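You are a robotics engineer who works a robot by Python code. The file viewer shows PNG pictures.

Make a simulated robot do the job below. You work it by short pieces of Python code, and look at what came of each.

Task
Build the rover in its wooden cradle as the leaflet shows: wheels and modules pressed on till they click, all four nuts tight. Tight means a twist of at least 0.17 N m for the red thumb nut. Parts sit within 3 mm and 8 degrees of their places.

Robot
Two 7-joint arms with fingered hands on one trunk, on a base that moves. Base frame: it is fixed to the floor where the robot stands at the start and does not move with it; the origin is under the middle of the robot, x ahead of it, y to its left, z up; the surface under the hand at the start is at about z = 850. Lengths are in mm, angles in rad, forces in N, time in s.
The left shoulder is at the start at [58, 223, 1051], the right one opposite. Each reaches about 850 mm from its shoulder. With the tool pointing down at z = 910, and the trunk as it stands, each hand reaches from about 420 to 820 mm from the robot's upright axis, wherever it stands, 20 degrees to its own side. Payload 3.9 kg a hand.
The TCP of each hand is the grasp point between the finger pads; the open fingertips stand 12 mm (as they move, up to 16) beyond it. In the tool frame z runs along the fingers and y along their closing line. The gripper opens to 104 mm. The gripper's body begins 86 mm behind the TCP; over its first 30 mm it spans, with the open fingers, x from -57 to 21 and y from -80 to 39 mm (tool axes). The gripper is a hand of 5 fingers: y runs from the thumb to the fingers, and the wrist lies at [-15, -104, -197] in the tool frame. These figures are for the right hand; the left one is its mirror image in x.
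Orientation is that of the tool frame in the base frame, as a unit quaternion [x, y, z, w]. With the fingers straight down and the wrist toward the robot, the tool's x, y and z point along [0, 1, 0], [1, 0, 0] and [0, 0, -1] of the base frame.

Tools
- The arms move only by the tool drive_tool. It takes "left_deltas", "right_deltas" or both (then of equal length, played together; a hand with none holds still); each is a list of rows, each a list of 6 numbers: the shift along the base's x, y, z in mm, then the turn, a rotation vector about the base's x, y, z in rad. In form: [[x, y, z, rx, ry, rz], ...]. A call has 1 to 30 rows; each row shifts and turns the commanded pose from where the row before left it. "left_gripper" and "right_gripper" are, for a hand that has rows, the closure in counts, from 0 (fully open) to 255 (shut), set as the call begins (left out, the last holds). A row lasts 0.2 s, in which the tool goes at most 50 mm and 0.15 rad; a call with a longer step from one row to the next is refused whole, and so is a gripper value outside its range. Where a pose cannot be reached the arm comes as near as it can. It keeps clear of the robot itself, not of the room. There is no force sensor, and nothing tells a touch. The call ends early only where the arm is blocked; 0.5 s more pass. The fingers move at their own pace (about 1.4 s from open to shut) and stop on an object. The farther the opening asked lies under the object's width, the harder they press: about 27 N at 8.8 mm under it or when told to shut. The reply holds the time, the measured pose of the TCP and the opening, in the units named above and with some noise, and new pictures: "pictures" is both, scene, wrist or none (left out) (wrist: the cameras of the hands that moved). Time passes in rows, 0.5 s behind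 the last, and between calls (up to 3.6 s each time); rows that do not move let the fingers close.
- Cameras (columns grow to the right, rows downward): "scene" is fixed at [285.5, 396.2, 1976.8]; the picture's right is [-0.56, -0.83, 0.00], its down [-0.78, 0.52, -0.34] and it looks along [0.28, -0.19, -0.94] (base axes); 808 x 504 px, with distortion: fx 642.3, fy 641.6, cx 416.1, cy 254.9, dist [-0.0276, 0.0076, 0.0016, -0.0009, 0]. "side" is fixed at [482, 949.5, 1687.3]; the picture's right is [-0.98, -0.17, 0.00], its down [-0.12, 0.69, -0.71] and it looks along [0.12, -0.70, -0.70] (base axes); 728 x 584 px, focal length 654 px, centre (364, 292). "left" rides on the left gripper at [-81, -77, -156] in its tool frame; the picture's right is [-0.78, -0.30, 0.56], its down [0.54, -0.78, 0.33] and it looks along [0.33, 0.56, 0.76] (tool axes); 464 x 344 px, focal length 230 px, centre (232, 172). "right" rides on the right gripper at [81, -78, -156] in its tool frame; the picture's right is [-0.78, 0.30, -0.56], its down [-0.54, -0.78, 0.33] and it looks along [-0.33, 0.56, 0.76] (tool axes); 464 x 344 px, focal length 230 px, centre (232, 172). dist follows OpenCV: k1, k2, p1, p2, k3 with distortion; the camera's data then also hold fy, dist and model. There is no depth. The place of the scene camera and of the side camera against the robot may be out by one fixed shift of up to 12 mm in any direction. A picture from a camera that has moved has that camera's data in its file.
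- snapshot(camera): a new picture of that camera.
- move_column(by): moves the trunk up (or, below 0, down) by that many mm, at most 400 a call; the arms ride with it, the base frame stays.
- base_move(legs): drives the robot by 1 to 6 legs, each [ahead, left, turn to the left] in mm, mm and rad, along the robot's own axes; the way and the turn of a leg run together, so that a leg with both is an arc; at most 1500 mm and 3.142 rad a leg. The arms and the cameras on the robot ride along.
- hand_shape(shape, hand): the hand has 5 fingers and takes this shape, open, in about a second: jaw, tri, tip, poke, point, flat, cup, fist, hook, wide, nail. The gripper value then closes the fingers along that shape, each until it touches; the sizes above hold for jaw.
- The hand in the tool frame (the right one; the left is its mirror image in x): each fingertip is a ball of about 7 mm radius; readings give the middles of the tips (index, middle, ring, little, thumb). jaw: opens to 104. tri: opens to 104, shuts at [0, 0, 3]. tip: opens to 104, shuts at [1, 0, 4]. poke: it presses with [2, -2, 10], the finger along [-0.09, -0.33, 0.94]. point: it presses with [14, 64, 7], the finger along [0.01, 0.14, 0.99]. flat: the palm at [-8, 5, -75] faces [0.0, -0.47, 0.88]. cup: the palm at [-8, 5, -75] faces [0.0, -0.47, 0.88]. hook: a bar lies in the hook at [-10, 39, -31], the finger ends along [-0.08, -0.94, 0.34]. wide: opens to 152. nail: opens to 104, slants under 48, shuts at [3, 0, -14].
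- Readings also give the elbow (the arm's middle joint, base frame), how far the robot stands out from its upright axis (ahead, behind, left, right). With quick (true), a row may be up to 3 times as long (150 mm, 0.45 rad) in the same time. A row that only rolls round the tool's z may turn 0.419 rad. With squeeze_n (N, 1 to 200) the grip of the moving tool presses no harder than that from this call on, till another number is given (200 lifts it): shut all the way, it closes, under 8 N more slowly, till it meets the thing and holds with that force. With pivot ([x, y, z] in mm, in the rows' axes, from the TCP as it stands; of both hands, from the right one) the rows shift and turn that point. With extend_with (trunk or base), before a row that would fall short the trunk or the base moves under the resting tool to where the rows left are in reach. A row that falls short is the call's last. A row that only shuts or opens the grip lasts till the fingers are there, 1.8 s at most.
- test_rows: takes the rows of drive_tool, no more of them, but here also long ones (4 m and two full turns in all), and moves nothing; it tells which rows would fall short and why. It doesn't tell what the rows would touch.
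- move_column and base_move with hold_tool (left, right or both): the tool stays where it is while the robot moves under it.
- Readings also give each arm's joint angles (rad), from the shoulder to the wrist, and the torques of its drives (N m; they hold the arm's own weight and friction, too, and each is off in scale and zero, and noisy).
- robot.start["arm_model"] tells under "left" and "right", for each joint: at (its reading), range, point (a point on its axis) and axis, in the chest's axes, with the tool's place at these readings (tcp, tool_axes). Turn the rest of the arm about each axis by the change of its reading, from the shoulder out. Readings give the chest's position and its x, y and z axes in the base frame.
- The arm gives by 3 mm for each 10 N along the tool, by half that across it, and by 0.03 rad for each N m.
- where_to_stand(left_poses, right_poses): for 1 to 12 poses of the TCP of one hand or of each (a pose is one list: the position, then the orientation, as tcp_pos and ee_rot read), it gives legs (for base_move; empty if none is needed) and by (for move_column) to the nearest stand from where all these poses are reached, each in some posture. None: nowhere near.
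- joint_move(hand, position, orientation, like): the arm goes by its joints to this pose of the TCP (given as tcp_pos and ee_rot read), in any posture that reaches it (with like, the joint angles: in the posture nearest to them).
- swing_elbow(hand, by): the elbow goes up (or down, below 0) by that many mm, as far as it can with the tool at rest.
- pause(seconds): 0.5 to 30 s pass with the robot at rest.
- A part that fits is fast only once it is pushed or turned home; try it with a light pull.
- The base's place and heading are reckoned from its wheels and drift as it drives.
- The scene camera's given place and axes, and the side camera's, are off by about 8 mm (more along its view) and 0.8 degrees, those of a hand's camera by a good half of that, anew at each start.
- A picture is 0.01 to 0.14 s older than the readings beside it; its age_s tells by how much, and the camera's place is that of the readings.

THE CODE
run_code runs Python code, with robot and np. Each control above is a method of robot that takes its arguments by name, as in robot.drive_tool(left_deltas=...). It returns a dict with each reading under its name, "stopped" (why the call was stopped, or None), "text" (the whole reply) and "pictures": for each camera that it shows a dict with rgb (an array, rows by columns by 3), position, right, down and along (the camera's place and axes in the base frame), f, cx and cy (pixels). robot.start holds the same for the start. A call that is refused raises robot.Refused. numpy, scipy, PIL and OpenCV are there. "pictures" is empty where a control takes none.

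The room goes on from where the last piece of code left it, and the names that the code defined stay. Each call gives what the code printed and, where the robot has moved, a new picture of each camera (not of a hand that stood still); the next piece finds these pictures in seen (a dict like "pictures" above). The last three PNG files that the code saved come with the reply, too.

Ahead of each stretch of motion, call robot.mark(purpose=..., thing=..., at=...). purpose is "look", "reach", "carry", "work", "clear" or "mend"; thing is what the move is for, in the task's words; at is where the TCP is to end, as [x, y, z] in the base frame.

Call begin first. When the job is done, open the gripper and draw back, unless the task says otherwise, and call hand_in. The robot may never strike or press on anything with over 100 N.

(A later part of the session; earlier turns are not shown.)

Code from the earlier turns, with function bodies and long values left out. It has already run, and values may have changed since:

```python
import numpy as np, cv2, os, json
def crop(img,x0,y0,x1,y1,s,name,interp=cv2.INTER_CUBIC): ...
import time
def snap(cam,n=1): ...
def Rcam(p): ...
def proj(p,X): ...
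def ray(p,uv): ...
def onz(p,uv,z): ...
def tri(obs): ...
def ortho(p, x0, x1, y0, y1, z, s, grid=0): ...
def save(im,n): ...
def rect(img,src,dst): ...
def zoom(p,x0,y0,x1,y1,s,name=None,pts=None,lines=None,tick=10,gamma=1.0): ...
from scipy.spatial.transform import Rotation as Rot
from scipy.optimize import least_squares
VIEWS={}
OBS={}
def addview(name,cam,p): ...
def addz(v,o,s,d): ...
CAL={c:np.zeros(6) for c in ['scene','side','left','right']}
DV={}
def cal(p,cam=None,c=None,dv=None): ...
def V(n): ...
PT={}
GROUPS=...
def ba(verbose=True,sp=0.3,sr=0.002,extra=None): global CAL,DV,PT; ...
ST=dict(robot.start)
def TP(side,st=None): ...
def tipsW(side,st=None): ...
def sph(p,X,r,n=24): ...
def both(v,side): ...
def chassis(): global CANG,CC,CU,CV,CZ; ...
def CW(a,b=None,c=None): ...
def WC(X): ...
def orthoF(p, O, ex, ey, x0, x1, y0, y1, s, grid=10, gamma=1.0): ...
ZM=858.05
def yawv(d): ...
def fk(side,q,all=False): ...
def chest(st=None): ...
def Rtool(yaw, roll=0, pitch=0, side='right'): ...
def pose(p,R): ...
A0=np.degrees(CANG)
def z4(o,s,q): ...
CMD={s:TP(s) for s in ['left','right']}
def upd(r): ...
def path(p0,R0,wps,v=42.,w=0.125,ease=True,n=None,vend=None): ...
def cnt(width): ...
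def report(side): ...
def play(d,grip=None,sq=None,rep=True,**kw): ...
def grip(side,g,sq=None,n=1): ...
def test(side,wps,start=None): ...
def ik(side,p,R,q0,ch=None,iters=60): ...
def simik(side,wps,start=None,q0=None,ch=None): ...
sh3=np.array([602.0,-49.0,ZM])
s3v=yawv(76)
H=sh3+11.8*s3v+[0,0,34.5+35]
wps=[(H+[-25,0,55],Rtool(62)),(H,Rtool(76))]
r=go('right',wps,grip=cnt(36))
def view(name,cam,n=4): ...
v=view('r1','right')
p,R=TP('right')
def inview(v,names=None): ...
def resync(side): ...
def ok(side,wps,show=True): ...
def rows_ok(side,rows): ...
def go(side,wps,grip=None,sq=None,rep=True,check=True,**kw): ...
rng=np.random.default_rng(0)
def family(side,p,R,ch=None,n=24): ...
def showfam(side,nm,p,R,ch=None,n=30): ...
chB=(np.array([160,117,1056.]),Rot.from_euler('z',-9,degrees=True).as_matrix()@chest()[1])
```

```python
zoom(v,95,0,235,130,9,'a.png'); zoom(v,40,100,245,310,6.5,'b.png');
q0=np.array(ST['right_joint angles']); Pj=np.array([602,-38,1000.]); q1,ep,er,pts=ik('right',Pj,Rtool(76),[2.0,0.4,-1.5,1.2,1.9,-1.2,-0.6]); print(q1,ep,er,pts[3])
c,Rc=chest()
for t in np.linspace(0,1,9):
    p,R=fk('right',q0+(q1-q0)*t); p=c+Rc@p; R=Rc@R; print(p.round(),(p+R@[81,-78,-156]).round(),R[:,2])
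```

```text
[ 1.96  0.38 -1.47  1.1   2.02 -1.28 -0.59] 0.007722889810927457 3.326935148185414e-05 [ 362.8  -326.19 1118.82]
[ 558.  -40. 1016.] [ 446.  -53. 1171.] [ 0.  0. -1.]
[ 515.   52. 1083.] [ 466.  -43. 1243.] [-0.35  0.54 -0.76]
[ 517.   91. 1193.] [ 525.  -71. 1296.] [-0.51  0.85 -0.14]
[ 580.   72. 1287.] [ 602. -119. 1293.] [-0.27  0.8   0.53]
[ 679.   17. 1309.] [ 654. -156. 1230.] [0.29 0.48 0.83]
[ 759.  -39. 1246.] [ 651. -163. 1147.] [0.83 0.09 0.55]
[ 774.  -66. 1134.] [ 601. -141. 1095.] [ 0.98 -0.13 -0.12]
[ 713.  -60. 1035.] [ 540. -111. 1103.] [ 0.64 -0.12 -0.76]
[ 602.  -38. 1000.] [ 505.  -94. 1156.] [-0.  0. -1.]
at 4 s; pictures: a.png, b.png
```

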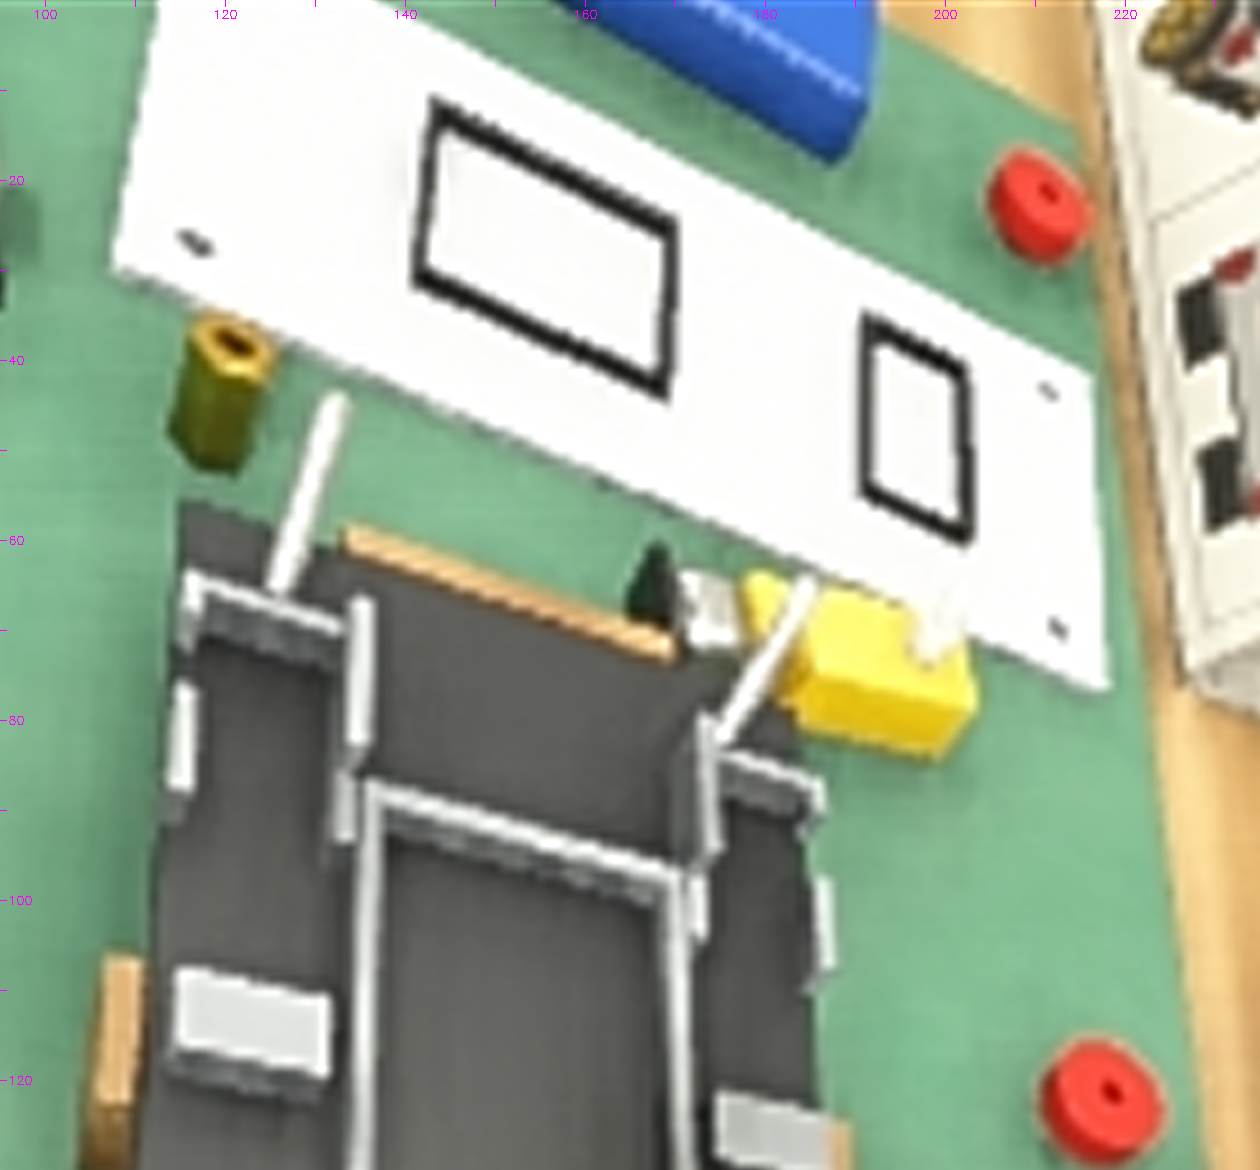

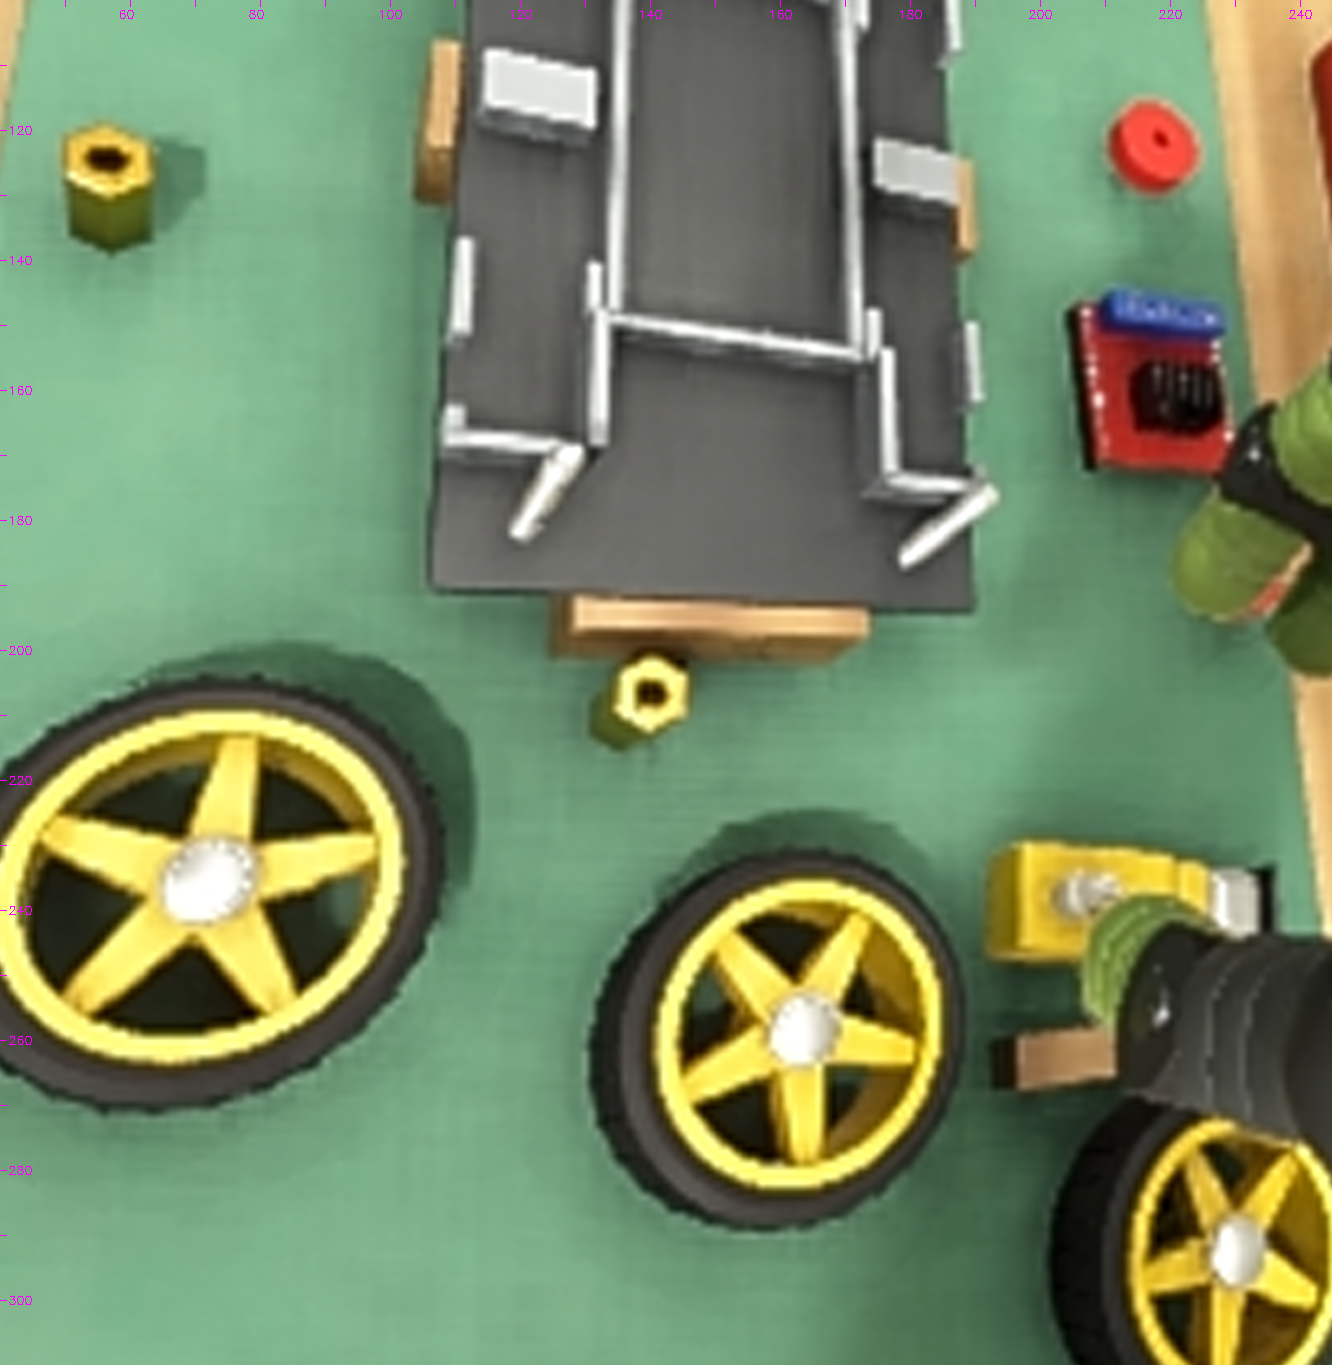

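```python
addz('r1',(95,0),9,dict(dNR=(110,267),hNR=(195,242),s2=(233,343),fbNL=(437,106),fbNR=(420,275),fbFL=(672,225),fbFR=(662,386),fsNL=(867,320),fsNR=(864,487),fsFL=(963,369),fsFR=(966,534),hFL=(1048,390),hFR=(1057,627),dFL=(1092,378),dFR=(1109,688),n1=(1049,192),n3=(1112,1091),cNL=(180,498),tNL=(337,400),bNL=(281,586),tFL=(806,584),bFL=(726,736),kN=(253,1021)))
addz('r1',(40,100),6.5,dict(s3=(107,159),s4=(652,692),cNR=(430,588),cFR=(975,611),tNR=(570,456),bNR=(521,531),tFR=(988,494),bFR=(907,560),w1=(211,881),w2=(805,1029),w3=(1237,1251),kF=(917,172)))
ba(); chassis(); print(CC,np.degrees(CANG),PT['matFL'])
robot.mark(purpose="reach",thing="first motor",at=[606,-35,890])
try:
    r=upd(robot.joint_move(hand='right',position=Pj.tolist(),orientation=Rot.from_matrix(Rtool(76)).as_quat().tolist(),like=q1.tolist()))
    CMD['right']=(Pj,Rtool(76)); report('right'); print(ST['right_joint angles'],ST['right_elbow'],ST['chest position'])
except robot.Refused as e: print('refused',e)
```

```text
scene [-9.22 -2.87 10.47] [ 0.32 -0.67 -0.09] sd [3.1  3.66 4.02] [0.18 0.16 0.18]
side [-5.01 -0.26  8.95] [-0.06 -0.16 -0.51] sd [3.37 2.66 4.55] [0.1  0.15 0.15]
left [-2.5   2.19 -2.9 ] [-0.18  0.42  0.02] sd [1.56 1.44 1.96] [0.18 0.16 0.17]
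right [ 1.29 -0.55  6.17] [ 0.14 -0.07  0.16] sd [1.39 1.41 1.94] [0.15 0.13 0.16]
scene0 rms 0.22 [('m2', [0.0, -1.1])] 
side0 rms 0.25 [('m1', [1.0, 0.2])] 
left0 rms 0.26 [('m1', [-1.3, -0.3])] (array([-0.04,  0.03, -0.02]), array([-0.02,  0.06,  0.  ]))
right0 rms 0.22 [('m3', [0.3, -1.0])] (array([0.05, 0.01, 0.06]), array([-0.02,  0.  , -0.04]))
r1 rms 0.2 [] (array([-0.03, -0.02, -0.02]), array([ 0.04, -0.01,  0.06]))
sd kF [1.3  1.09 2.8 ]
[562.3 117.7 882.1] -9.062727879309172 [766.51 437.29 856.52]
right t=9.2 tcp [ 601.4  -36.9 1000.1] err [-0.6  1.1  0.1] rot err deg [-0.36 -0.07 -0.14] w 36.8 stopped None
[1.953, 0.384, -1.443, 1.11, 2.002, -1.297, -0.574] [360.9, -327.3, 1120.3] [20.5, 1.7, 1053.7]
at 9 s; pictures: scene, right, side
```

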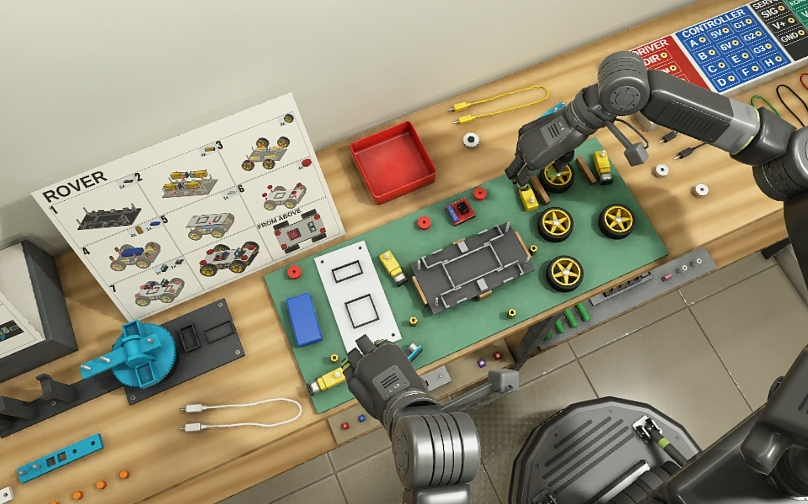

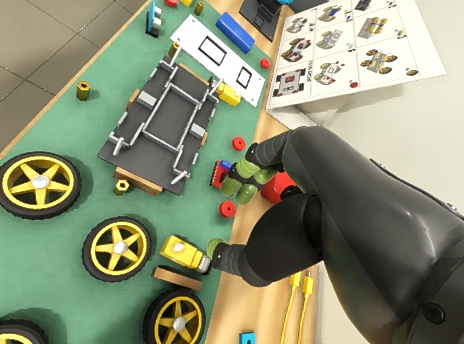

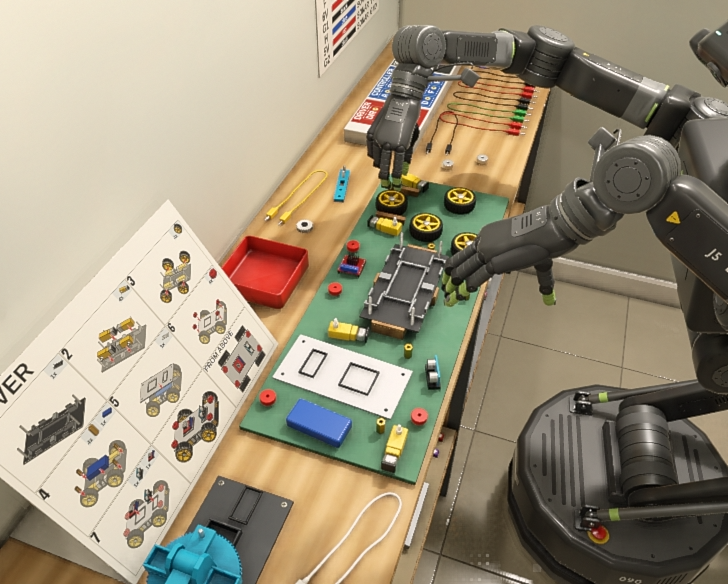

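```python
from scipy.ndimage import map_coordinates, gaussian_filter
class Cv:
    def __init__(s,v,faces,col,smooth=(),top=None,w=1.):
        s.v=np.array(v,float); s.faces=faces; s.col=np.array(col,float); s.smooth=set(smooth); s.w=w
    def tf(s,R,t):
        o=Cv(s.v@np.array(R).T+t,s.faces,s.col,s.smooth,w=s.w); return o
    def planes(s):
        c=s.v.mean(0); N=[];D=[]
        for f in s.faces:
            q=s.v[f]; n=np.cross(q[1]-q[0],q[len(f)//2+1 if len(f)>4 else 2]-q[0]); n/=np.linalg.norm(n)
            if n@(q[0]-c)<0: n=-n
            N.append(n); D.append(n@q[0])
        return np.array(N),np.array(D)
    def edges(s):
        E={}
        for k,f in enumerate(s.faces):
            for i in range(len(f)): E.setdefault(tuple(sorted((f[i],f[(i+1)%len(f)]))),[]).append(k)
        return [(a,b,*fs) for (a,b),fs in E.items()]
BOXF=[[0,1,3,2],[4,5,7,6],[0,1,5,4],[2,3,7,6],[0,2,6,4],[1,3,7,5]]
def box(x0,x1,y0,y1,z0,z1,col,w=1.): return Cv([[x,y,z] for x in(x0,x1) for y in(y0,y1) for z in(z0,z1)],BOXF,col,w=w)
def cyl(cx,cy,z0,z1,r,col,n=24,r1=None,smooth=True,ph=0,w=1.):
    t=np.arange(n)*2*np.pi/n+ph; r1=r if r1 is None else r1
    v=np.r_[np.c_[cx+r*np.cos(t),cy+r*np.sin(t),np.full(n,z0)],np.c_[cx+r1*np.cos(t),cy+r1*np.sin(t),np.full(n,z1)]]
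    F=[[i,(i+1)%n,(i+1)%n+n,i+n] for i in range(n)]+[list(range(n)),list(range(n,2*n))]
    return Cv(v,F,col,range(n) if smooth else (),w=w)
def cast(parts,o,d,PL=None):
    T=np.full(len(d),1e9); I=np.full(len(d),-1); NZ=np.zeros(len(d))
    for k,pt in enumerate(parts):
        N,D=PL[k] if PL else pt.planes(); den=d@N.T; num=D-N@o
        with np.errstate(divide='ignore',invalid='ignore'): t=num/den
        te=np.where(den<0,t,-1e9); t0=te.max(1); t1=np.where(den>0,t,1e9).min(1)
        h=(t0<t1)&(t0>0)&(t0<T); T[h]=t0[h]; I[h]=k; NZ[h]=N[te.argmax(1)[h],2]
    return T,I,NZ
MATC=np.array([115,170,130.])
def handmask(v):
    """where the camera's own hand is (dark or lime blob joined to the hand's side); coarse polygon plus capsules"""
    m=np.zeros(v['rgb'].shape[:2],np.uint8); cam=v['cam']
    if cam not in('left','right'): return m
    st=v['st'] if 'st' in v else robot.start
    poly=np.array([[464,344],[464,200],[372,150],[302,120],[280,135],[262,185],[242,225],[236,280],[280,290],[330,275],[360,344]])
    if cam=='left': poly=np.c_[464-poly[:,0],poly[:,1]-3]
    cv2.fillPoly(m,[poly.astype(np.int32)],1)
    p,R=TP(cam,st); sg=1 if cam=='right' else -1
    for i,t in enumerate(np.array(st[cam+'_fingertips'])):
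        if t[2]<-30: continue
        base=np.array([sg*5,-45,-85.]) if i==4 else np.array([t[0]*1.2,0.45*t[1]+32,-42.])
        for u in np.linspace(0,1,9):
            X=p+R@(t+(base-t)*u); cv2.fillPoly(m,[sph(v,X,(9.5 if i==4 else 8.5)+5*u).round().astype(np.int32)],1)
    return m
def samples(v,parts,occ=(),step=2.0,rng_=3.0,mask=None,sig=None,minc=14):
    """returns part idx, i, j, t, image point found, normal, weight"""
    o=v['position']; allp=list(parts)+list(occ); PL=[p.planes() for p in allp]; S=[]
    for k,pt in enumerate(parts):
        if pt.w<=0: continue
        N,D=PL[k]; fr=N@o>D; uv=proj(v,pt.v); zc=(pt.v-o)@v['along']
        for a,b,f1,f2 in pt.edges():
            if not(fr[f1] or fr[f2]) or min(zc[a],zc[b])<30: continue
            if fr[f1] and fr[f2] and f1 in pt.smooth and f2 in pt.smooth: continue
            L=np.linalg.norm(uv[a]-uv[b]); sm=(f1 in pt.smooth or f2 in pt.smooth)
            if L<(0.3 if sm else 2.5) or L>2000: continue
            n=max(1,int(L/step)); mg=0 if sm and L<8 else min(0.3,1.2/L)
            for t in mg+(1-2*mg)*(np.arange(n)+.5)/n: S.append((k,a,b,t,*((uv[b]-uv[a])/L),min(1,L/step)*pt.w))
    if not S: return None
    S=np.array(S); K,A,B=S[:,:3].T.astype(int); X=np.array([parts[k].v[a]*(1-t)+parts[k].v[b]*t for k,a,b,t in zip(K,A,B,S[:,3])])
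    uv=proj(v,X); tg=S[:,4:6]; nr=np.c_[-tg[:,1],tg[:,0]]; Hh,Ww=v['rgb'].shape[:2]
    dist=np.linalg.norm(X-o,axis=1); T,_,_=cast(allp,o,(X-o)/dist[:,None],PL)
    good=(T>dist-0.15)&(uv[:,0]>4)&(uv[:,0]<Ww-5)&(uv[:,1]>4)&(uv[:,1]<Hh-5)
    if mask is None: mask=handmask(v)
    good&=mask[np.clip(uv[:,1].round().astype(int),0,Hh-1),np.clip(uv[:,0].round().astype(int),0,Ww-1)]==0
    cols=np.array([p.col for p in allp]+[MATC]); cs=[]
    for sg in(-1,1):
        _,I,NZ=cast(allp,o,ray(v,uv+sg*0.7*nr),PL); NZ[I<0]=1; cs.append(cols[I]*(0.55+0.45*np.clip(NZ,0,1))[:,None])
    dc=cs[1]-cs[0]; mag=np.linalg.norm(dc,axis=1); good&=mag>25; dc/=np.maximum(mag,1e-6)[:,None]
    off=np.arange(-rng_-0.5,rng_+0.51,0.125); im=v['rgb'].astype(np.float32)
    Q=uv[:,None,None,:]+off[None,:,None,None]*nr[:,None,None,:]+np.array([-0.7,0,0.7])[None,None,:,None]*tg[:,None,None,:]
    pr=np.stack([cv2.remap(im[...,c],Q[...,0].reshape(len(S),-1).astype(np.float32),Q[...,1].reshape(len(S),-1).astype(np.float32),cv2.INTER_CUBIC).reshape(len(S),len(off),3).mean(2) for c in range(3)],-1)
    g=((pr[:,8:]-pr[:,:-8])*dc[:,None,:]).sum(-1); of=off[4:-4]
    pk=np.zeros_like(g,bool); pk[:,1:-1]=(g[:,1:-1]>=g[:,:-2])&(g[:,1:-1]>g[:,2:])
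    scv=np.where(pk,g*np.exp(-0.5*(of/(sig or rng_*0.7))**2),-1); j=scv.argmax(1); gi=g[np.arange(len(S)),j]
    good&=(scv.max(1)>0)&(gi>minc)
    w=S[:,6]*np.clip(gi/60,0.2,1)
    return dict(K=K[good],A=A[good],B=B[good],t=S[good,3],uv=(uv+of[j][:,None]*nr)[good],n=nr[good],w=np.sqrt(w[good]))
def spts(parts,S):
    offs=np.r_[0,np.cumsum([len(p.v) for p in parts])]; Vv=np.vstack([p.v for p in parts])
    return Vv[offs[S['K']]+S['A']]*(1-S['t'][:,None])+Vv[offs[S['K']]+S['B']]*S['t'][:,None]
def eres(v,X,S,s=0.45):
    e=((proj(v,X)-S['uv'])*S['n']).sum(1)/s
    return S['w']*np.sign(e)*np.sqrt(2.25*np.log1p(e*e/2.25))
def fit(fn,x0,sd,views,occ=(),rngs=(3,2,1.5),scale=0.5,show=True,masks=None,extra=None):
    x0=np.array(x0,float); sd=np.array(sd,float); x=x0.copy(); free=sd>0
    for rg in rngs:
        parts=fn(x); SS=[samples(v,parts,occ,rng_=rg,mask=None if masks is None else masks[i]) for i,v in enumerate(views)]
        def f(y):
            xx=x0.copy(); xx[free]=x0[free]+y*sd[free]; pp=fn(xx)
            return np.concatenate([scale*eres(v,spts(pp,S),S) for v,S in zip(views,SS) if S and len(S['K'])]+[y]+([extra(xx)] if extra else []))
        s=least_squares(f,((x-x0)[free]/sd[free]),method='lm',diff_step=None,x_scale=1.0); x[free]=x0[free]+s.x*sd[free]
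    out=np.zeros(len(x)); out[free]=np.sqrt(np.diag(np.linalg.inv(s.jac.T@s.jac)))*sd[free]
    if show:
        pp=fn(x); print('fit',x,'sd',out,[(len(S['K']),round(float(np.median(np.abs(((proj(v,spts(pp,S))-S['uv'])*S['n']).sum(1)))),2)) for v,S in zip(views,SS) if S and len(S['K'])])
    return x
def wire(v,parts,occ=(),col=(0,255,255)):
    o=v['position']; allp=list(parts)+list(occ); PL=[p.planes() for p in allp]; segs=[]
    for k,pt in enumerate(parts):
        N,D=PL[k]; fr=N@o>D
        for a,b,f1,f2 in pt.edges():
            if not(fr[f1] or fr[f2]): continue
            if fr[f1] and fr[f2] and f1 in pt.smooth and f2 in pt.smooth: continue
            n=max(1,int(np.linalg.norm(pt.v[a]-pt.v[b])/2)); t=np.linspace(0,1,n+1)[:,None]; Q=pt.v[a]*(1-t)+pt.v[b]*t
            segs+=[(Q[i],Q[i+1]) for i in range(n)]
    segs=np.array(segs); M=segs.mean(1); d=np.linalg.norm(M-o,axis=1); T,_,_=cast(allp,o,(M-o)/d[:,None],PL)
    segs=segs[(T>d-0.15)&((M-o)@v['along']>30)]; uv=proj(v,segs.reshape(-1,3)).reshape(-1,2,2)
    return [(u,col) for u in uv]
def around(v,X,rad,size=600,lines=None,pts=None,gamma=1.):
    c=proj(v,X)[0]; r=max(8,int(rad*v['f']/((np.array(X)-v['position'])@v['along'])))
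    x0,y0=int(c[0]-r),int(c[1]-r); im=zoom(v,x0,y0,x0+2*r,y0+2*r,size/(2*r),lines=lines,pts=pts,gamma=gamma)
    return cv2.copyMakeBorder(im,0,size,0,size,cv2.BORDER_CONSTANT)[:size,:size]
GR=(205,207,205); DK=(85,84,82); WD=(215,165,110); YE=(250,225,80)
CS=dict(pa=50.8,pb=98.7,ai=28.9,ao=48.7,tw=2.5,kb=6.8,be=73.3,h=9.0,ht=16.,ba=22.3,bb=45.4,sa=36.5,sb=87.5,sh=38.5,b1=36.,b2=55.,b3=68.5,b4=48.5,sr=2.5,hb=9.0)
def chassis_parts(s):
    P_=[box(-s['pa'],s['pa'],-s['pb'],s['pb'],-3,0,DK)]; tw=s['tw']; h=s['h']
    for i in(-1,1):
        P_+=[box(i*s['ai'],i*s['ao'],-s['kb'],s['kb'],0,h,GR),box(i*s['ba'],i*(s['ba']+tw),-s['bb']-tw,s['bb']+tw,0,s['hb'],GR),box(-s['ba'],s['ba'],i*s['bb'],i*(s['bb']+tw),0,s['hb'],GR),
             box(-28,28,i*99.7,i*105.5,-26,1.5,WD,0),box(i*51.8,i*57.5,-12,12,-26,0,WD,0)]
        for j in(-1,1):
            P_+=[box(i*(s['ai']-tw),i*s['ai'],j*s['b1'],j*s['b4'],0,h,GR),box(i*(s['ai']-tw),i*s['ai'],j*s['b4'],j*(s['be']+tw),0,s['ht'],GR),
                 box(i*s['ai'],i*(s['ao']+tw),j*s['be'],j*(s['be']+tw),0,h,GR),box(i*s['ao'],i*(s['ao']+tw),j*s['b1'],j*s['b2'],0,h,GR),box(i*s['ao'],i*(s['ao']+tw),j*s['b3'],j*s['be'],0,h,GR),
                 cyl(i*s['sa'],j*s['sb'],0,s['sh'],s['sr'],(300,300,290),12)]
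    return P_
def Rz(d): return Rot.from_euler('z',d,degrees=True).as_matrix()
def place(parts,R,t): return [p.tf(R,np.array(t)) for p in parts]
def chW(): return place(chassis_parts(CS),Rz(np.degrees(CANG)),CC)
v=view('r2','right')
zoom(v,70,30,250,220,7,'a.png',lines=wire(v,chW()));
```

```text
at 9 s; pictures: a.png
```

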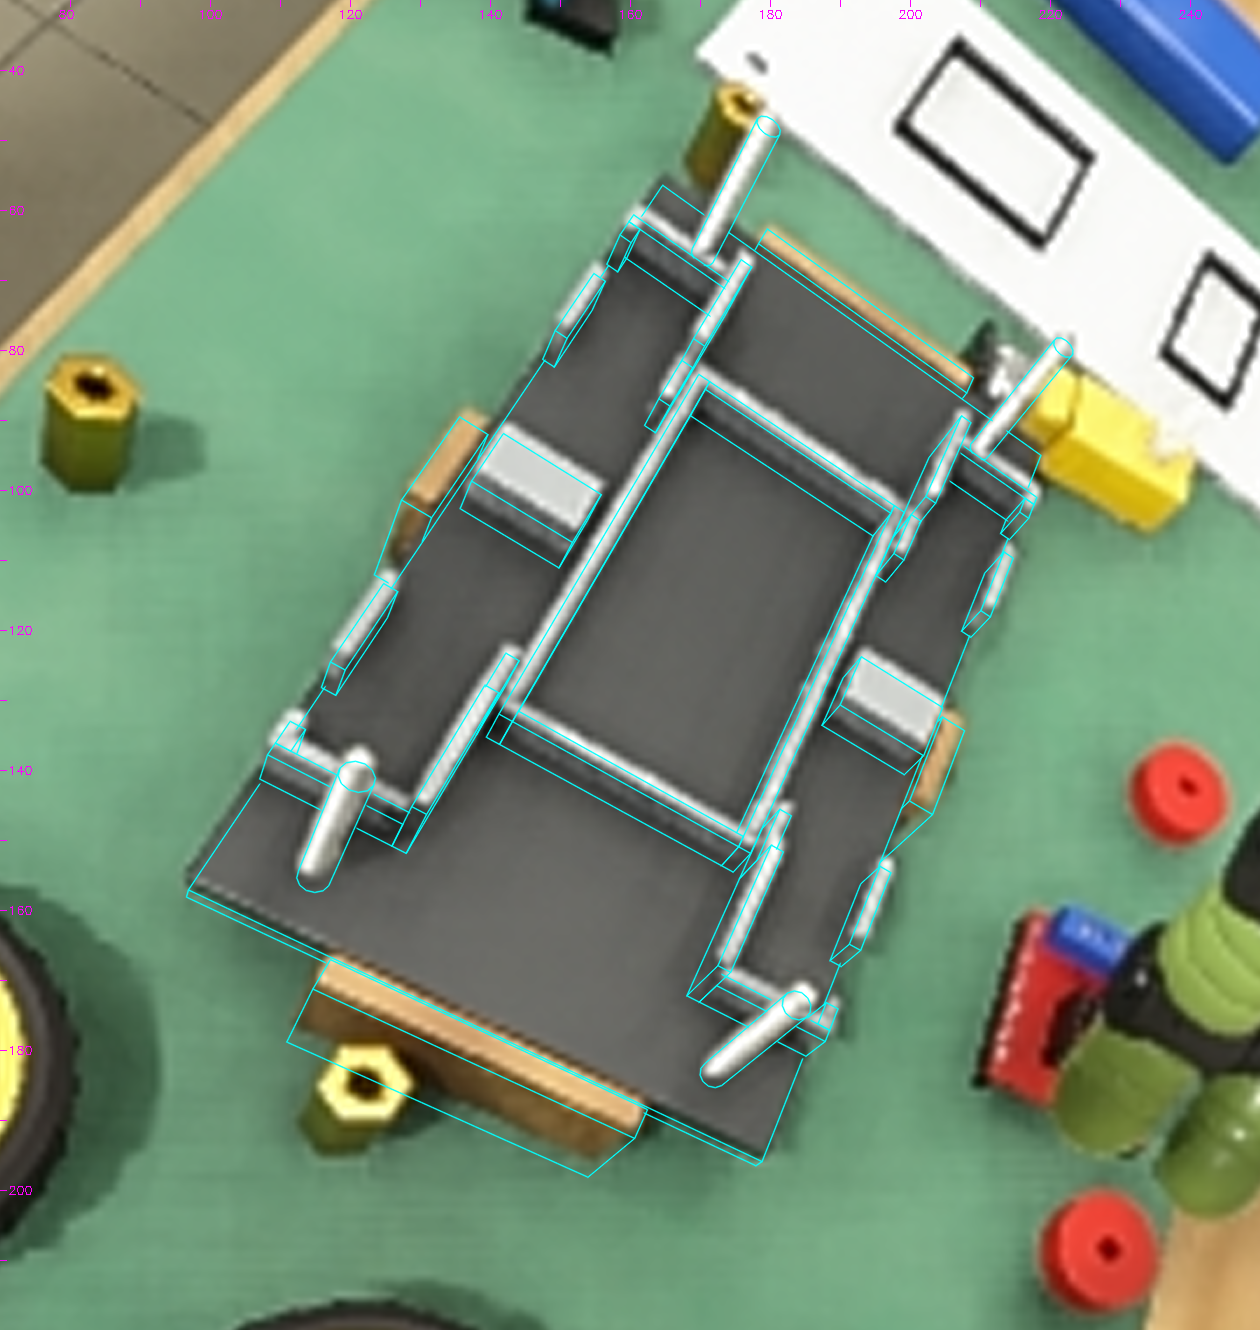

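```python
def blob(v,q,r):
    im=v['rgb'].astype(float).sum(2); q=np.array(q,float)
    g=np.arange(-r,r+.01,0.25); X,Y=np.meshgrid(g,g); ins=X**2+Y**2<=r*r
    for it in range(6):
        a=map_coordinates(im,[q[1]+Y,q[0]+X],order=3,mode='nearest'); lo=a[ins].min(); hi=np.percentile(a[ins],75)
        w=np.clip((lo+hi)/2-a,0,None)*ins
        if hi-lo<60: return None
        q=q+[(w*X).sum()/w.sum(),(w*Y).sum()/w.sum()]
    return q
STILL={k for k in PT if k[0] in 'nsh' and len(k)<=3}
def autopts(n,keys=None):
    v=V(n); m=handmask(v); got=[]
    for k,q in inview(v,keys or sorted(STILL)).items():
        if min(q)<6 or q[0]>v['rgb'].shape[1]-6 or q[1]>v['rgb'].shape[0]-6 or m[int(q[1]),int(q[0])]: continue
        r=max(2.2,4.2*v['f']/((PT[k]-v['position'])@v['along'])); b=blob(v,q,r)
        if b is not None and np.linalg.norm(b-q)<2.0: OBS[n][k]=b; got.append(k)
    return got
EDG={}; OCC={}
CKEYS=list(CS); CS0=dict(CS)
TIPOBS={}   # view -> list of (hand side, tool point, uv)
def ba2(views=None,shape=True,iters=(3,1.5),sp=0.3,sr=0.0015,verbose=True,redo=None):
    global CC,CANG,CU,CV
    views=views or list(VIEWS); cams=['scene','side','left','right']; hv=[v for v in views if VIEWS[v]['cam'] in('left','right')]
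    names=sorted({k for v in views for k in OBS[v] if sum(k in OBS[u] for u in views)>=2 and k[0] not in 'tbck'})
    oc=24+6*len(hv); ns=4+(len(CKEYS) if shape else 0); op=oc+ns; N=op+3*len(names); idx={k:i for i,k in enumerate(names)}
    for rg in iters:
        parts=chW()
        for n in views:
            if n not in EDG or redo is None or n in redo: EDG[n]=samples(V(n),parts,OCC.get(n,()),rng_=rg)
        for it in range(4):
            Hs=np.zeros((N,N)); g=np.zeros(N)
            def add(J,r,cols):
                Hs[np.ix_(cols,cols)]+=J.T@J; g[cols]+=J.T@r
            base=chW(); dP=[]
            for i in range(ns):
                d=np.zeros(ns); d[i]=1e-2; s=dict(CS)
                if shape: s={k:CS[k]+d[4+j] for j,k in enumerate(CKEYS)}
                dP.append(place(chassis_parts(s),Rz(np.degrees(CANG)+d[3]),CC+d[:3]))
            stat={}
            for n in views:
                cam=VIEWS[n]['cam']; c0=CAL[cam]+DV.get(n,0); v=cal(VIEWS[n],c=c0); st=np.array([1e-2]*3+[1e-5]*3)
                vs=[cal(VIEWS[n],c=c0+st*np.eye(6)[i]) for i in range(6)]
                cc=list(range(6*cams.index(cam),6*cams.index(cam)+6)); cd=list(range(24+6*hv.index(n),30+6*hv.index(n))) if n in hv else []
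                two=lambda J:np.hstack([J,J]) if cd else J
                S=EDG[n]; stat[n]=[]
                if S and len(S['K']):
                    X=spts(base,S); fe=lambda vv,X:((proj(vv,X)-S['uv'])*S['n']).sum(1); e=fe(v,X); w=0.45*S['w']/0.45/np.sqrt(1+(e/0.6)**2)
                    Jc=np.stack([(fe(vs[i],X)-e)/st[i] for i in range(6)],1); Js=np.stack([(fe(v,spts(dP[i],S))-e)/1e-2 for i in range(ns)],1)
                    add(np.hstack([two(Jc),Js])*w[:,None],e*w,cc+cd+list(range(oc,op))); stat[n]+=[len(e),round(float(np.median(np.abs(e))),2)]
                bad=[]
                for k,uv in OBS[n].items():
                    if k not in idx: continue
                    e=proj(v,PT[k])[0]-uv; w=1/0.3/np.sqrt(1+(e@e)/0.4)
                    Jc=np.stack([(proj(vs[i],PT[k])[0]-uv-e)/st[i] for i in range(6)],1); Jp=((proj(v,PT[k]+1e-2*np.eye(3))-uv-e)/1e-2).T
                    add(np.hstack([two(Jc),Jp])*w,e*w,cc+cd+list(range(op+3*idx[k],op+3*idx[k]+3)))
                    if e@e>0.8: bad.append(k)
                stat[n].append(bad)
                if cd: s_=np.array([sp]*3+[sr]*3); add(np.diag(1/s_),DV.get(n,np.zeros(6))/s_,cd)
            for i,c in enumerate(cams):
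                s_=np.array([8,8,12,.01,.01,.01]) if i<2 else np.array([2.5,2.5,4,.0055,.0055,.0055]); add(np.diag(1/s_),CAL[c]/s_,list(range(6*i,6*i+6)))
            if shape: add(np.eye(ns-4)/1.0,np.array([CS[k]-CS0[k] for k in CKEYS])/1.0,list(range(oc+4,op)))
            for gr in GROUPS:
                ks=[k for k in gr if k in idx]
                if len(ks)>1: M=(np.eye(len(ks))-1/len(ks))/0.2; add(M,M@np.array([PT[k][2] for k in ks]),[op+3*idx[k]+2 for k in ks])
            for fx in EXTRA: fx(add,cams,idx,op,oc)
            d=-np.linalg.solve(Hs+1e-9*np.eye(N),g)
            for i,c in enumerate(cams): CAL[c]=CAL[c]+d[6*i:6*i+6]
            for i,n in enumerate(hv): DV[n]=DV.get(n,np.zeros(6))+d[24+6*i:30+6*i]
            CC=CC+d[oc:oc+3]; CANG+=np.radians(d[oc+3])
            if shape:
                for j,k in enumerate(CKEYS): CS[k]+=d[oc+4+j]
            for k in names: PT[k]=PT[k]+d[op+3*idx[k]:op+3*idx[k]+3]
    CV=np.array([np.cos(CANG),np.sin(CANG),0]); CU=np.array([-np.sin(CANG),np.cos(CANG),0]); sd=np.sqrt(np.diag(np.linalg.inv(Hs)))
    if verbose:
        for i,c in enumerate(cams[2:],2): print(c,CAL[c][:3],np.degrees(CAL[c][3:]),'sd',sd[6*i:6*i+3],np.degrees(sd[6*i+3:6*i+6]))
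        for n in views: print(n,stat[n],(DV[n][:3],np.degrees(DV[n][3:])) if n in DV else '')
        print('chassis',CC,np.degrees(CANG),'sd',sd[oc:oc+4],'mat z',np.mean([PT[k][2] for k in GROUPS[0]]))
        if shape: print({k:round(float(x),2) for k,x in CS.items()})
EXTRA=[]
t0=time.time(); print(autopts('r2')); ba2(); print(time.time()-t0)
ZM=float(np.mean([PT[k][2] for k in GROUPS[0]]))
# motor frame: x along e (origin at the shaft), z along the shaft, origin at mid thickness
MS=dict(xe=11.3,xg=-25.7,xn=-36.5,xc=-50.,xb=-53.7,w=11.2,t=9.3,wn=10.5,tn=9.0,wb=11.,tb=9.3,zc=17.5,zs=29.)
def motor_parts(s=None):
    s=s or MS
    return [box(s['xg'],s['xe'],-s['w'],s['w'],-s['t'],s['t'],YE),box(s['xn'],s['xg']-.3,-s['wn'],s['wn'],-s['tn'],s['tn'],YE),box(s['xc'],s['xn'],-9.3,9.3,-8,8,(200,200,200),0),
            box(s['xb'],s['xc'],-s['wb'],s['wb'],-s['tb'],s['tb'],(35,35,35)),cyl(0,0,s['t'],s['zc'],3.5,(290,290,290),12),cyl(0,0,s['zc'],s['zs'],2.5,(290,290,290),12)]
flat=lambda x,s=None:place(motor_parts(s),Rz(x[2]),[x[0],x[1],ZM+(s or MS)['t']])
MP={}
for m,x0,vs in [('m3',[*(PT['m3'][:2]+[-1.6,-0.3]),166],['r2','right0','scene0','side0']),('m2',[*(PT['m2'][:2]+[1,0]),-1],['r2','r1','right0','left0','scene0','side0']),('m4',[*PT['m4'][:2],-28],['right0','scene0','side0']),('m1',[*(PT['m1'][:2]+[1.5,1]),-96],['left0','scene0','side0'])]:
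    MP[m]=fit(flat,x0,[2,2,3],[V(n) for n in vs],occ=chW() if m=='m2' else ())
v=V('r2'); save(np.hstack([around(v,np.r_[MP['m3'][:2],ZM+10]+[20,-5,0],48,750,lines=wire(v,flat(MP['m3']))),around(v,np.r_[MP['m3'][:2],ZM+10]+[20,-5,0],48,750)]),'a.png')
```

```text
['hFL', 'hFR', 'hNL', 'hNR', 'n1', 'n3', 'n4', 's2', 's3', 's4']
left [-1.32  2.7  -4.09] [-0.1   0.31 -0.05] sd [1.52 1.33 1.89] [0.16 0.14 0.16]
right [ 0.43 -1.42  4.53] [0.11 0.04 0.17] sd [1.33 1.1  1.81] [0.13 0.1  0.15]
scene0 [659, 0.17, ['m2']] 
side0 [572, 0.2, ['m1']] 
left0 [672, 0.39, ['m1']] (array([-0.02,  0.04, -0.02]), array([-0.01,  0.02, -0.  ]))
right0 [709, 0.19, ['m3']] (array([0.04, 0.11, 0.07]), array([-0.03, -0.02, -0.04]))
r1 [959, 0.2, []] (array([ 0.14, -0.42, -0.07]), array([0.1 , 0.  , 0.05]))
r2 [846, 0.17, []] (array([-0.18,  0.29,  0.03]), array([-0.06,  0.02,  0.  ]))
chassis [560.95 118.24 885.43] -9.16333534514484 sd [0.68 0.68 2.44 0.18] mat z 859.5881356116149
{'pa': 51.75, 'pb': 99.39, 'ai': 28.97, 'ao': 48.46, 'tw': 3.04, 'kb': 6.52, 'be': 72.91, 'h': 8.57, 'ht': 14.87, 'ba': 22.35, 'bb': 45.13, 'sa': 36.63, 'sb': 87.4, 'sh': 37.99, 'b1': 36.1, 'b2': 54.47, 'b3': 68.78, 'b4': 48.12, 'sr': 2.07, 'hb': 7.53}
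4.25858473777771
fit [606.25 -49.44 164.75] sd [0.19 0.18 0.52] [(133, 0.47), (73, 0.29), (92, 0.4), (87, 0.31)]
fit [662.3  233.43  -0.94] sd [0.17 0.19 0.54] [(61, 0.25), (60, 0.14), (87, 0.27), (86, 0.26), (93, 0.37), (99, 0.27)]
fit [ 609.02 -220.42  -25.54] sd [0.33 0.35 0.86] [(76, 0.36), (78, 0.37), (81, 0.39)]
fit [530.16 416.92 -97.68] sd [0.21 0.23 0.52] [(78, 0.31), (91, 0.39), (118, 0.36)]
at 9 s; pictures: a.png
```

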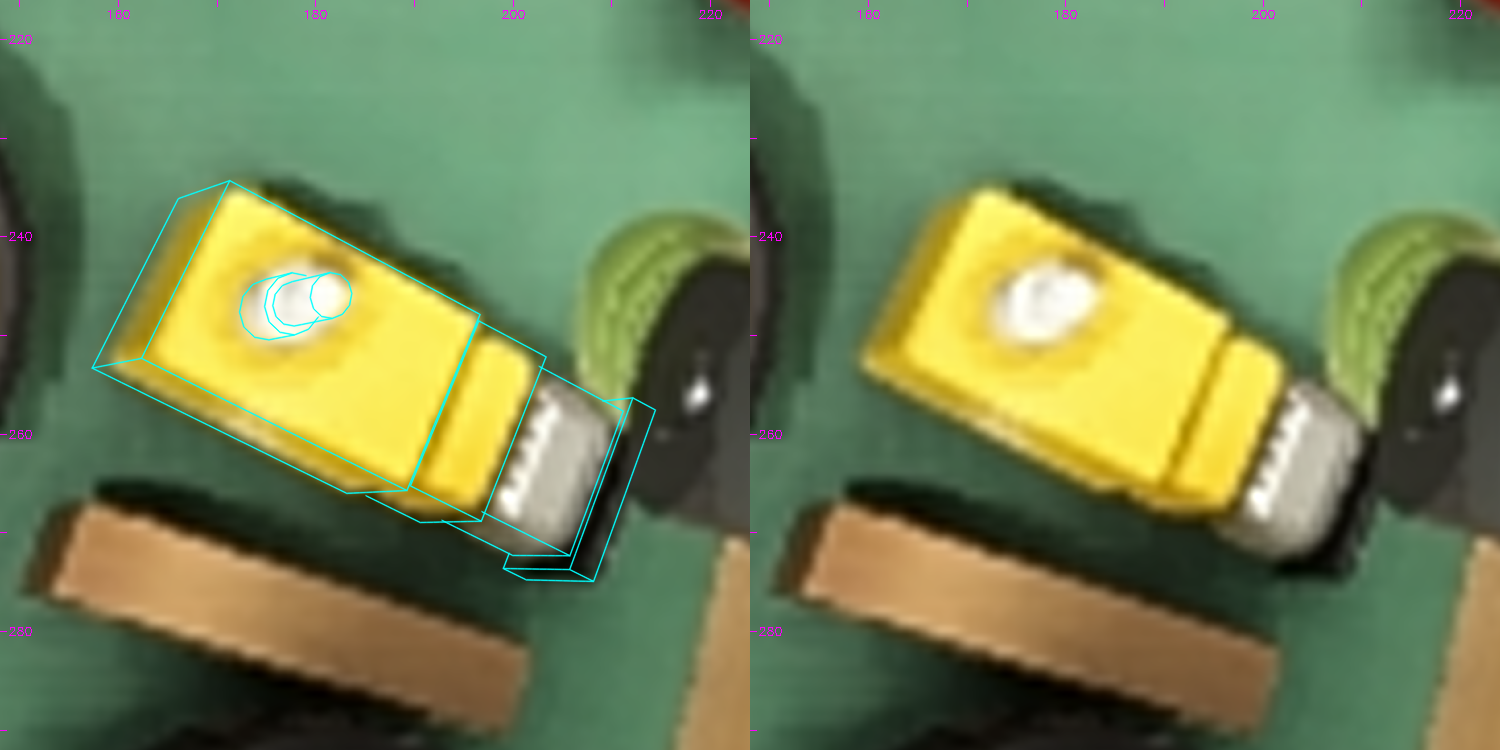

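```python
for n in ['left0','right0']: VIEWS[n]['st']=dict(robot.start)
NOM={'right':np.array([81,-78,-156.]),'left':np.array([-81,-77,-156.])}
for n,p_ in VIEWS.items():
    if p_['cam'] in NOM:
        p,R=TP(p_['cam'],p_['st']); print(n,p_['position']-p-R@NOM[p_['cam']],(Rcam(p_)@R).round(4).ravel().tolist())
ims=[]
for n in ['r1','r2']:
    v=V(n); T=tipsW('right',v['st']); ims.append(around(v,(T[0]+T[1]+2*T[4])/4,45,760,lines=[sph(v,X,7) for X in T[[0,1,4]]]))
save(np.hstack(ims),'a.png')
ims=[]
for c in ['side','scene']:
    v=view(c+'_r2',c,2); T=tipsW('right'); ims.append(around(v,(T[0]+T[1]+2*T[4])/4,55,760,lines=[sph(v,X,7) for X in T[[0,1,4]]])); del VIEWS[c+'_r2'],OBS[c+'_r2']
save(np.hstack(ims),'b.png')
```

```text
left0 [ 0.87  1.52 -1.2 ] [-0.7756, -0.2983, 0.5565, 0.5365, -0.7759, 0.3319, 0.3328, 0.5559, 0.7617]
right0 [ 1.96  0.6  -1.12] [-0.7767, 0.2937, -0.5572, -0.5333, -0.7773, 0.3337, -0.335, 0.5565, 0.7604]
r1 [ 1.45  1.25 -1.6 ] [-0.7767, 0.2957, -0.5561, -0.5333, -0.7786, 0.3307, -0.3353, 0.5535, 0.7625]
r2 [1.59 1.19 0.88] [-0.7782, 0.2946, -0.5547, -0.5323, -0.7782, 0.3334, -0.3334, 0.5547, 0.7624]
at 9 s; pictures: a.png, b.png
```

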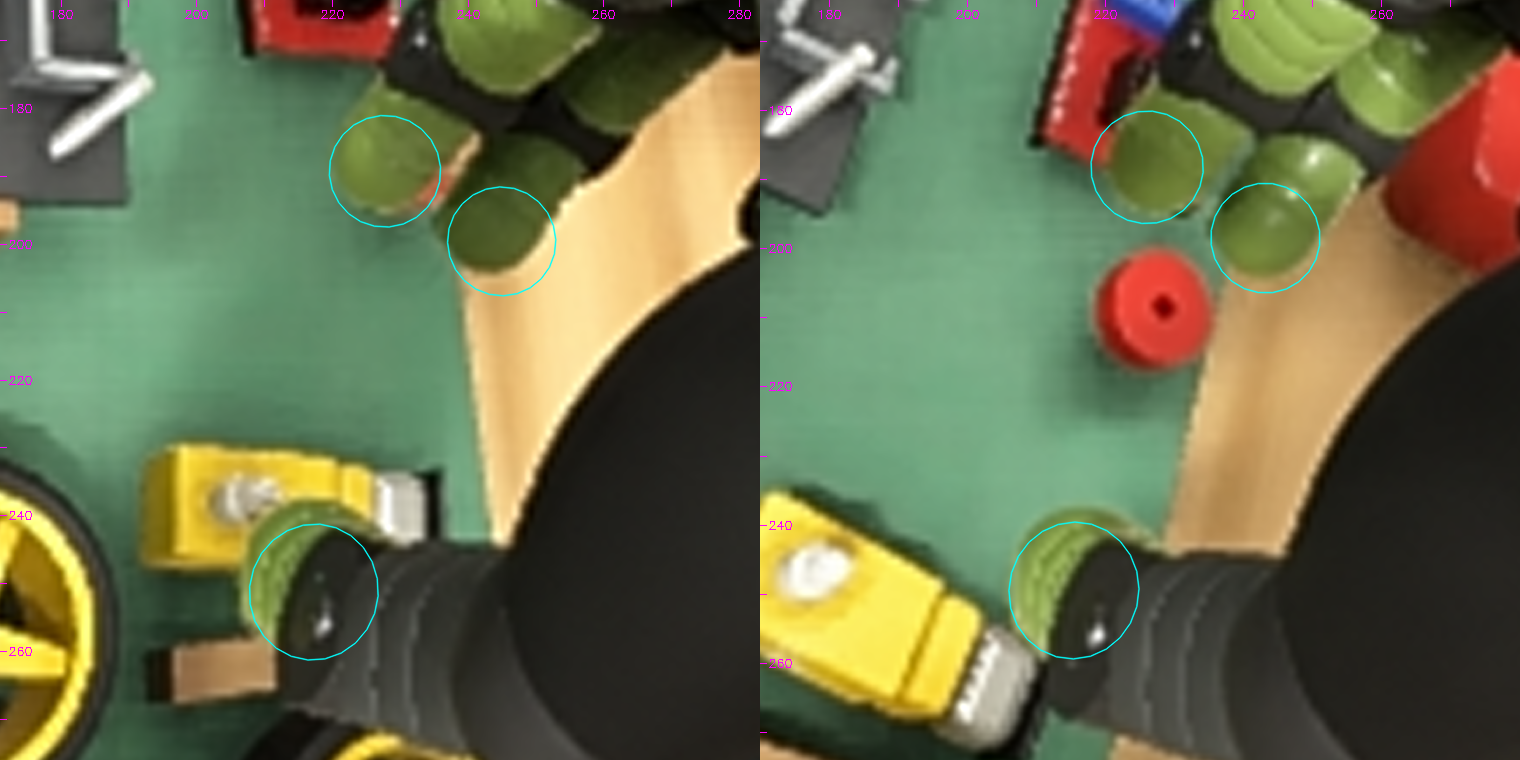

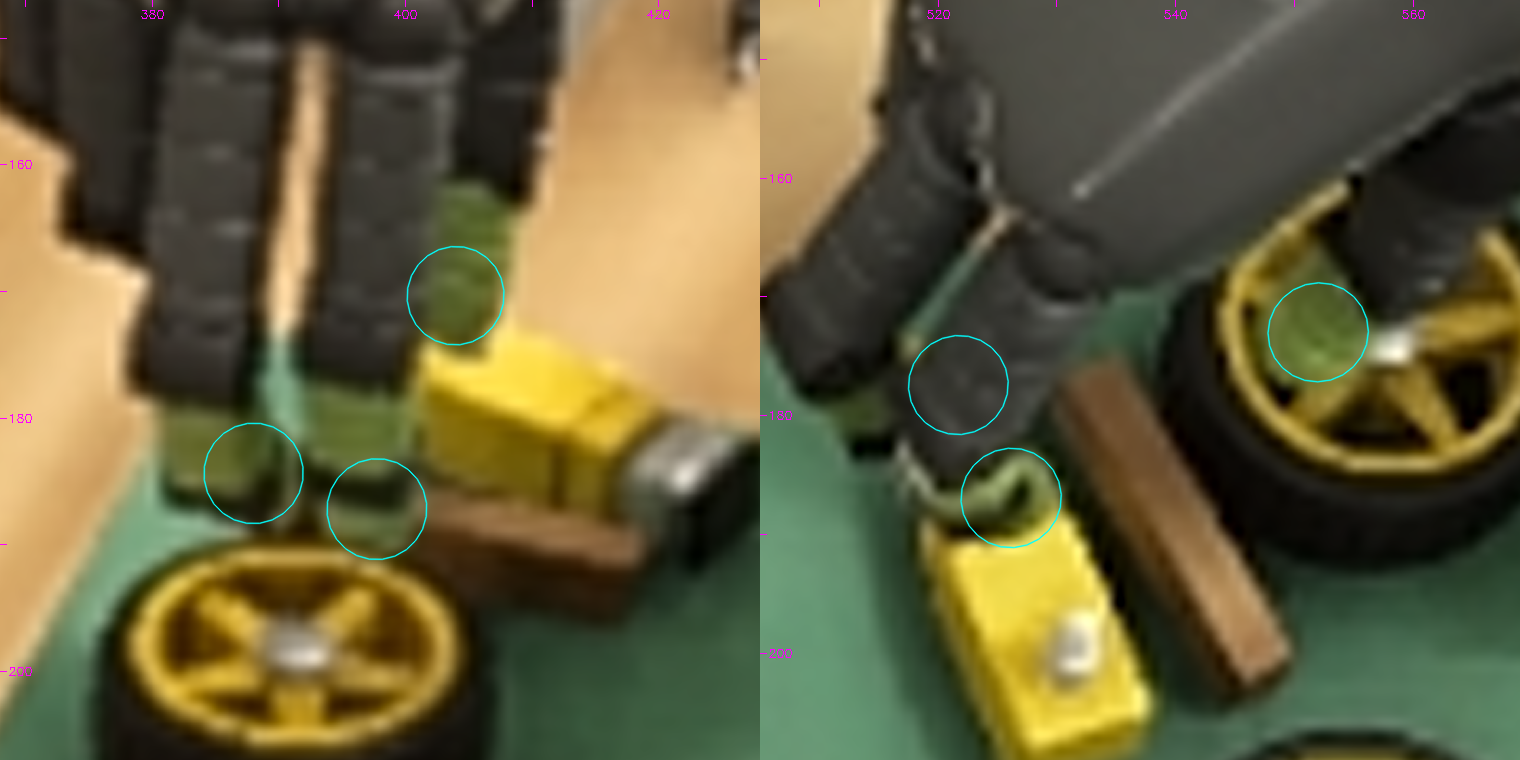

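```python
def orth(M): U,_,Vt=np.linalg.svd(M); return U@Vt
RCT={'right':orth(np.mean([Rcam(VIEWS[n])@TP('right',VIEWS[n]['st'])[1] for n in['right0','r1','r2']],0)),'left':orth(Rcam(VIEWS['left0'])@TP('left',VIEWS['left0']['st'])[1])}
def toolraw(p_,cam=None):
    cam=cam or p_['cam']; R=orth(Rcam(p_)).T@RCT[cam]; return p_['position']-R@NOM[cam],R
def tool(n):
    """tool pose of a view, with the view's own correction"""
    cam=VIEWS[n]['cam']; q=cal(VIEWS[n],c=DV.get(n,np.zeros(6))); return toolraw(q,cam)
def tipsV(n):
    p,R=tool(n); return p+np.array(VIEWS[n]['st'][VIEWS[n]['cam']+'_fingertips'])@R.T
ims=[]
for n,o in [('r1',(215,175)),('r2',(215,175)),('right0',(228,145)),('left0',(185,140))]:
    v=V(n); ims.append(zoom(v,o[0],o[1],o[0]+55,o[1]+42,14,lines=[sph(v,X,6.5) for X in tipsV(n)[:3]]))
save(np.vstack([np.hstack(ims[:2]),np.hstack(ims[2:])]),'a.png')
for n in ['r1','r2','right0','left0']: print(n,proj(V(n),tipsV(n)[[0,1,2,4]]).ravel(),VIEWS[n]['st'][VIEWS[n]['cam']+'_fingertips'])
```

```text
r1 [227.76 187.62 244.75 197.86 305.87 228.93 217.48 248.45] [[9.2, 24.8, 4.5], [-9.5, 25.1, 3.9], [-25.1, -7.0, -55.5], [-36.7, -8.9, -62.1], [0.4, -26.0, 3.1]]
r2 [227.77 187.64 244.75 197.87 305.87 228.95 217.48 248.47] [[9.2, 24.8, 4.5], [-9.5, 25.1, 3.9], [-25.1, -7.0, -55.5], [-36.7, -8.9, -62.1], [0.4, -26.0, 3.1]]
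right0 [241.88 159.59 255.19 169.32 270.4  177.36 202.84 296.32] [[6.4, 58.3, 2.7], [-11.0, 58.9, 3.6], [-28.4, 59.3, 0.5], [-42.7, 56.7, -18.6], [-0.4, -58.9, 2.4]]
left0 [221.35 156.46 209.26 166.01 194.86 172.37 260.55 284.8 ] [[-5.6, 58.7, 2.9], [11.1, 58.8, 3.9], [27.4, 60.3, 0.4], [43.3, 57.4, -18.8], [-0.1, -59.2, 1.5]]
at 9 s; pictures: a.png
```

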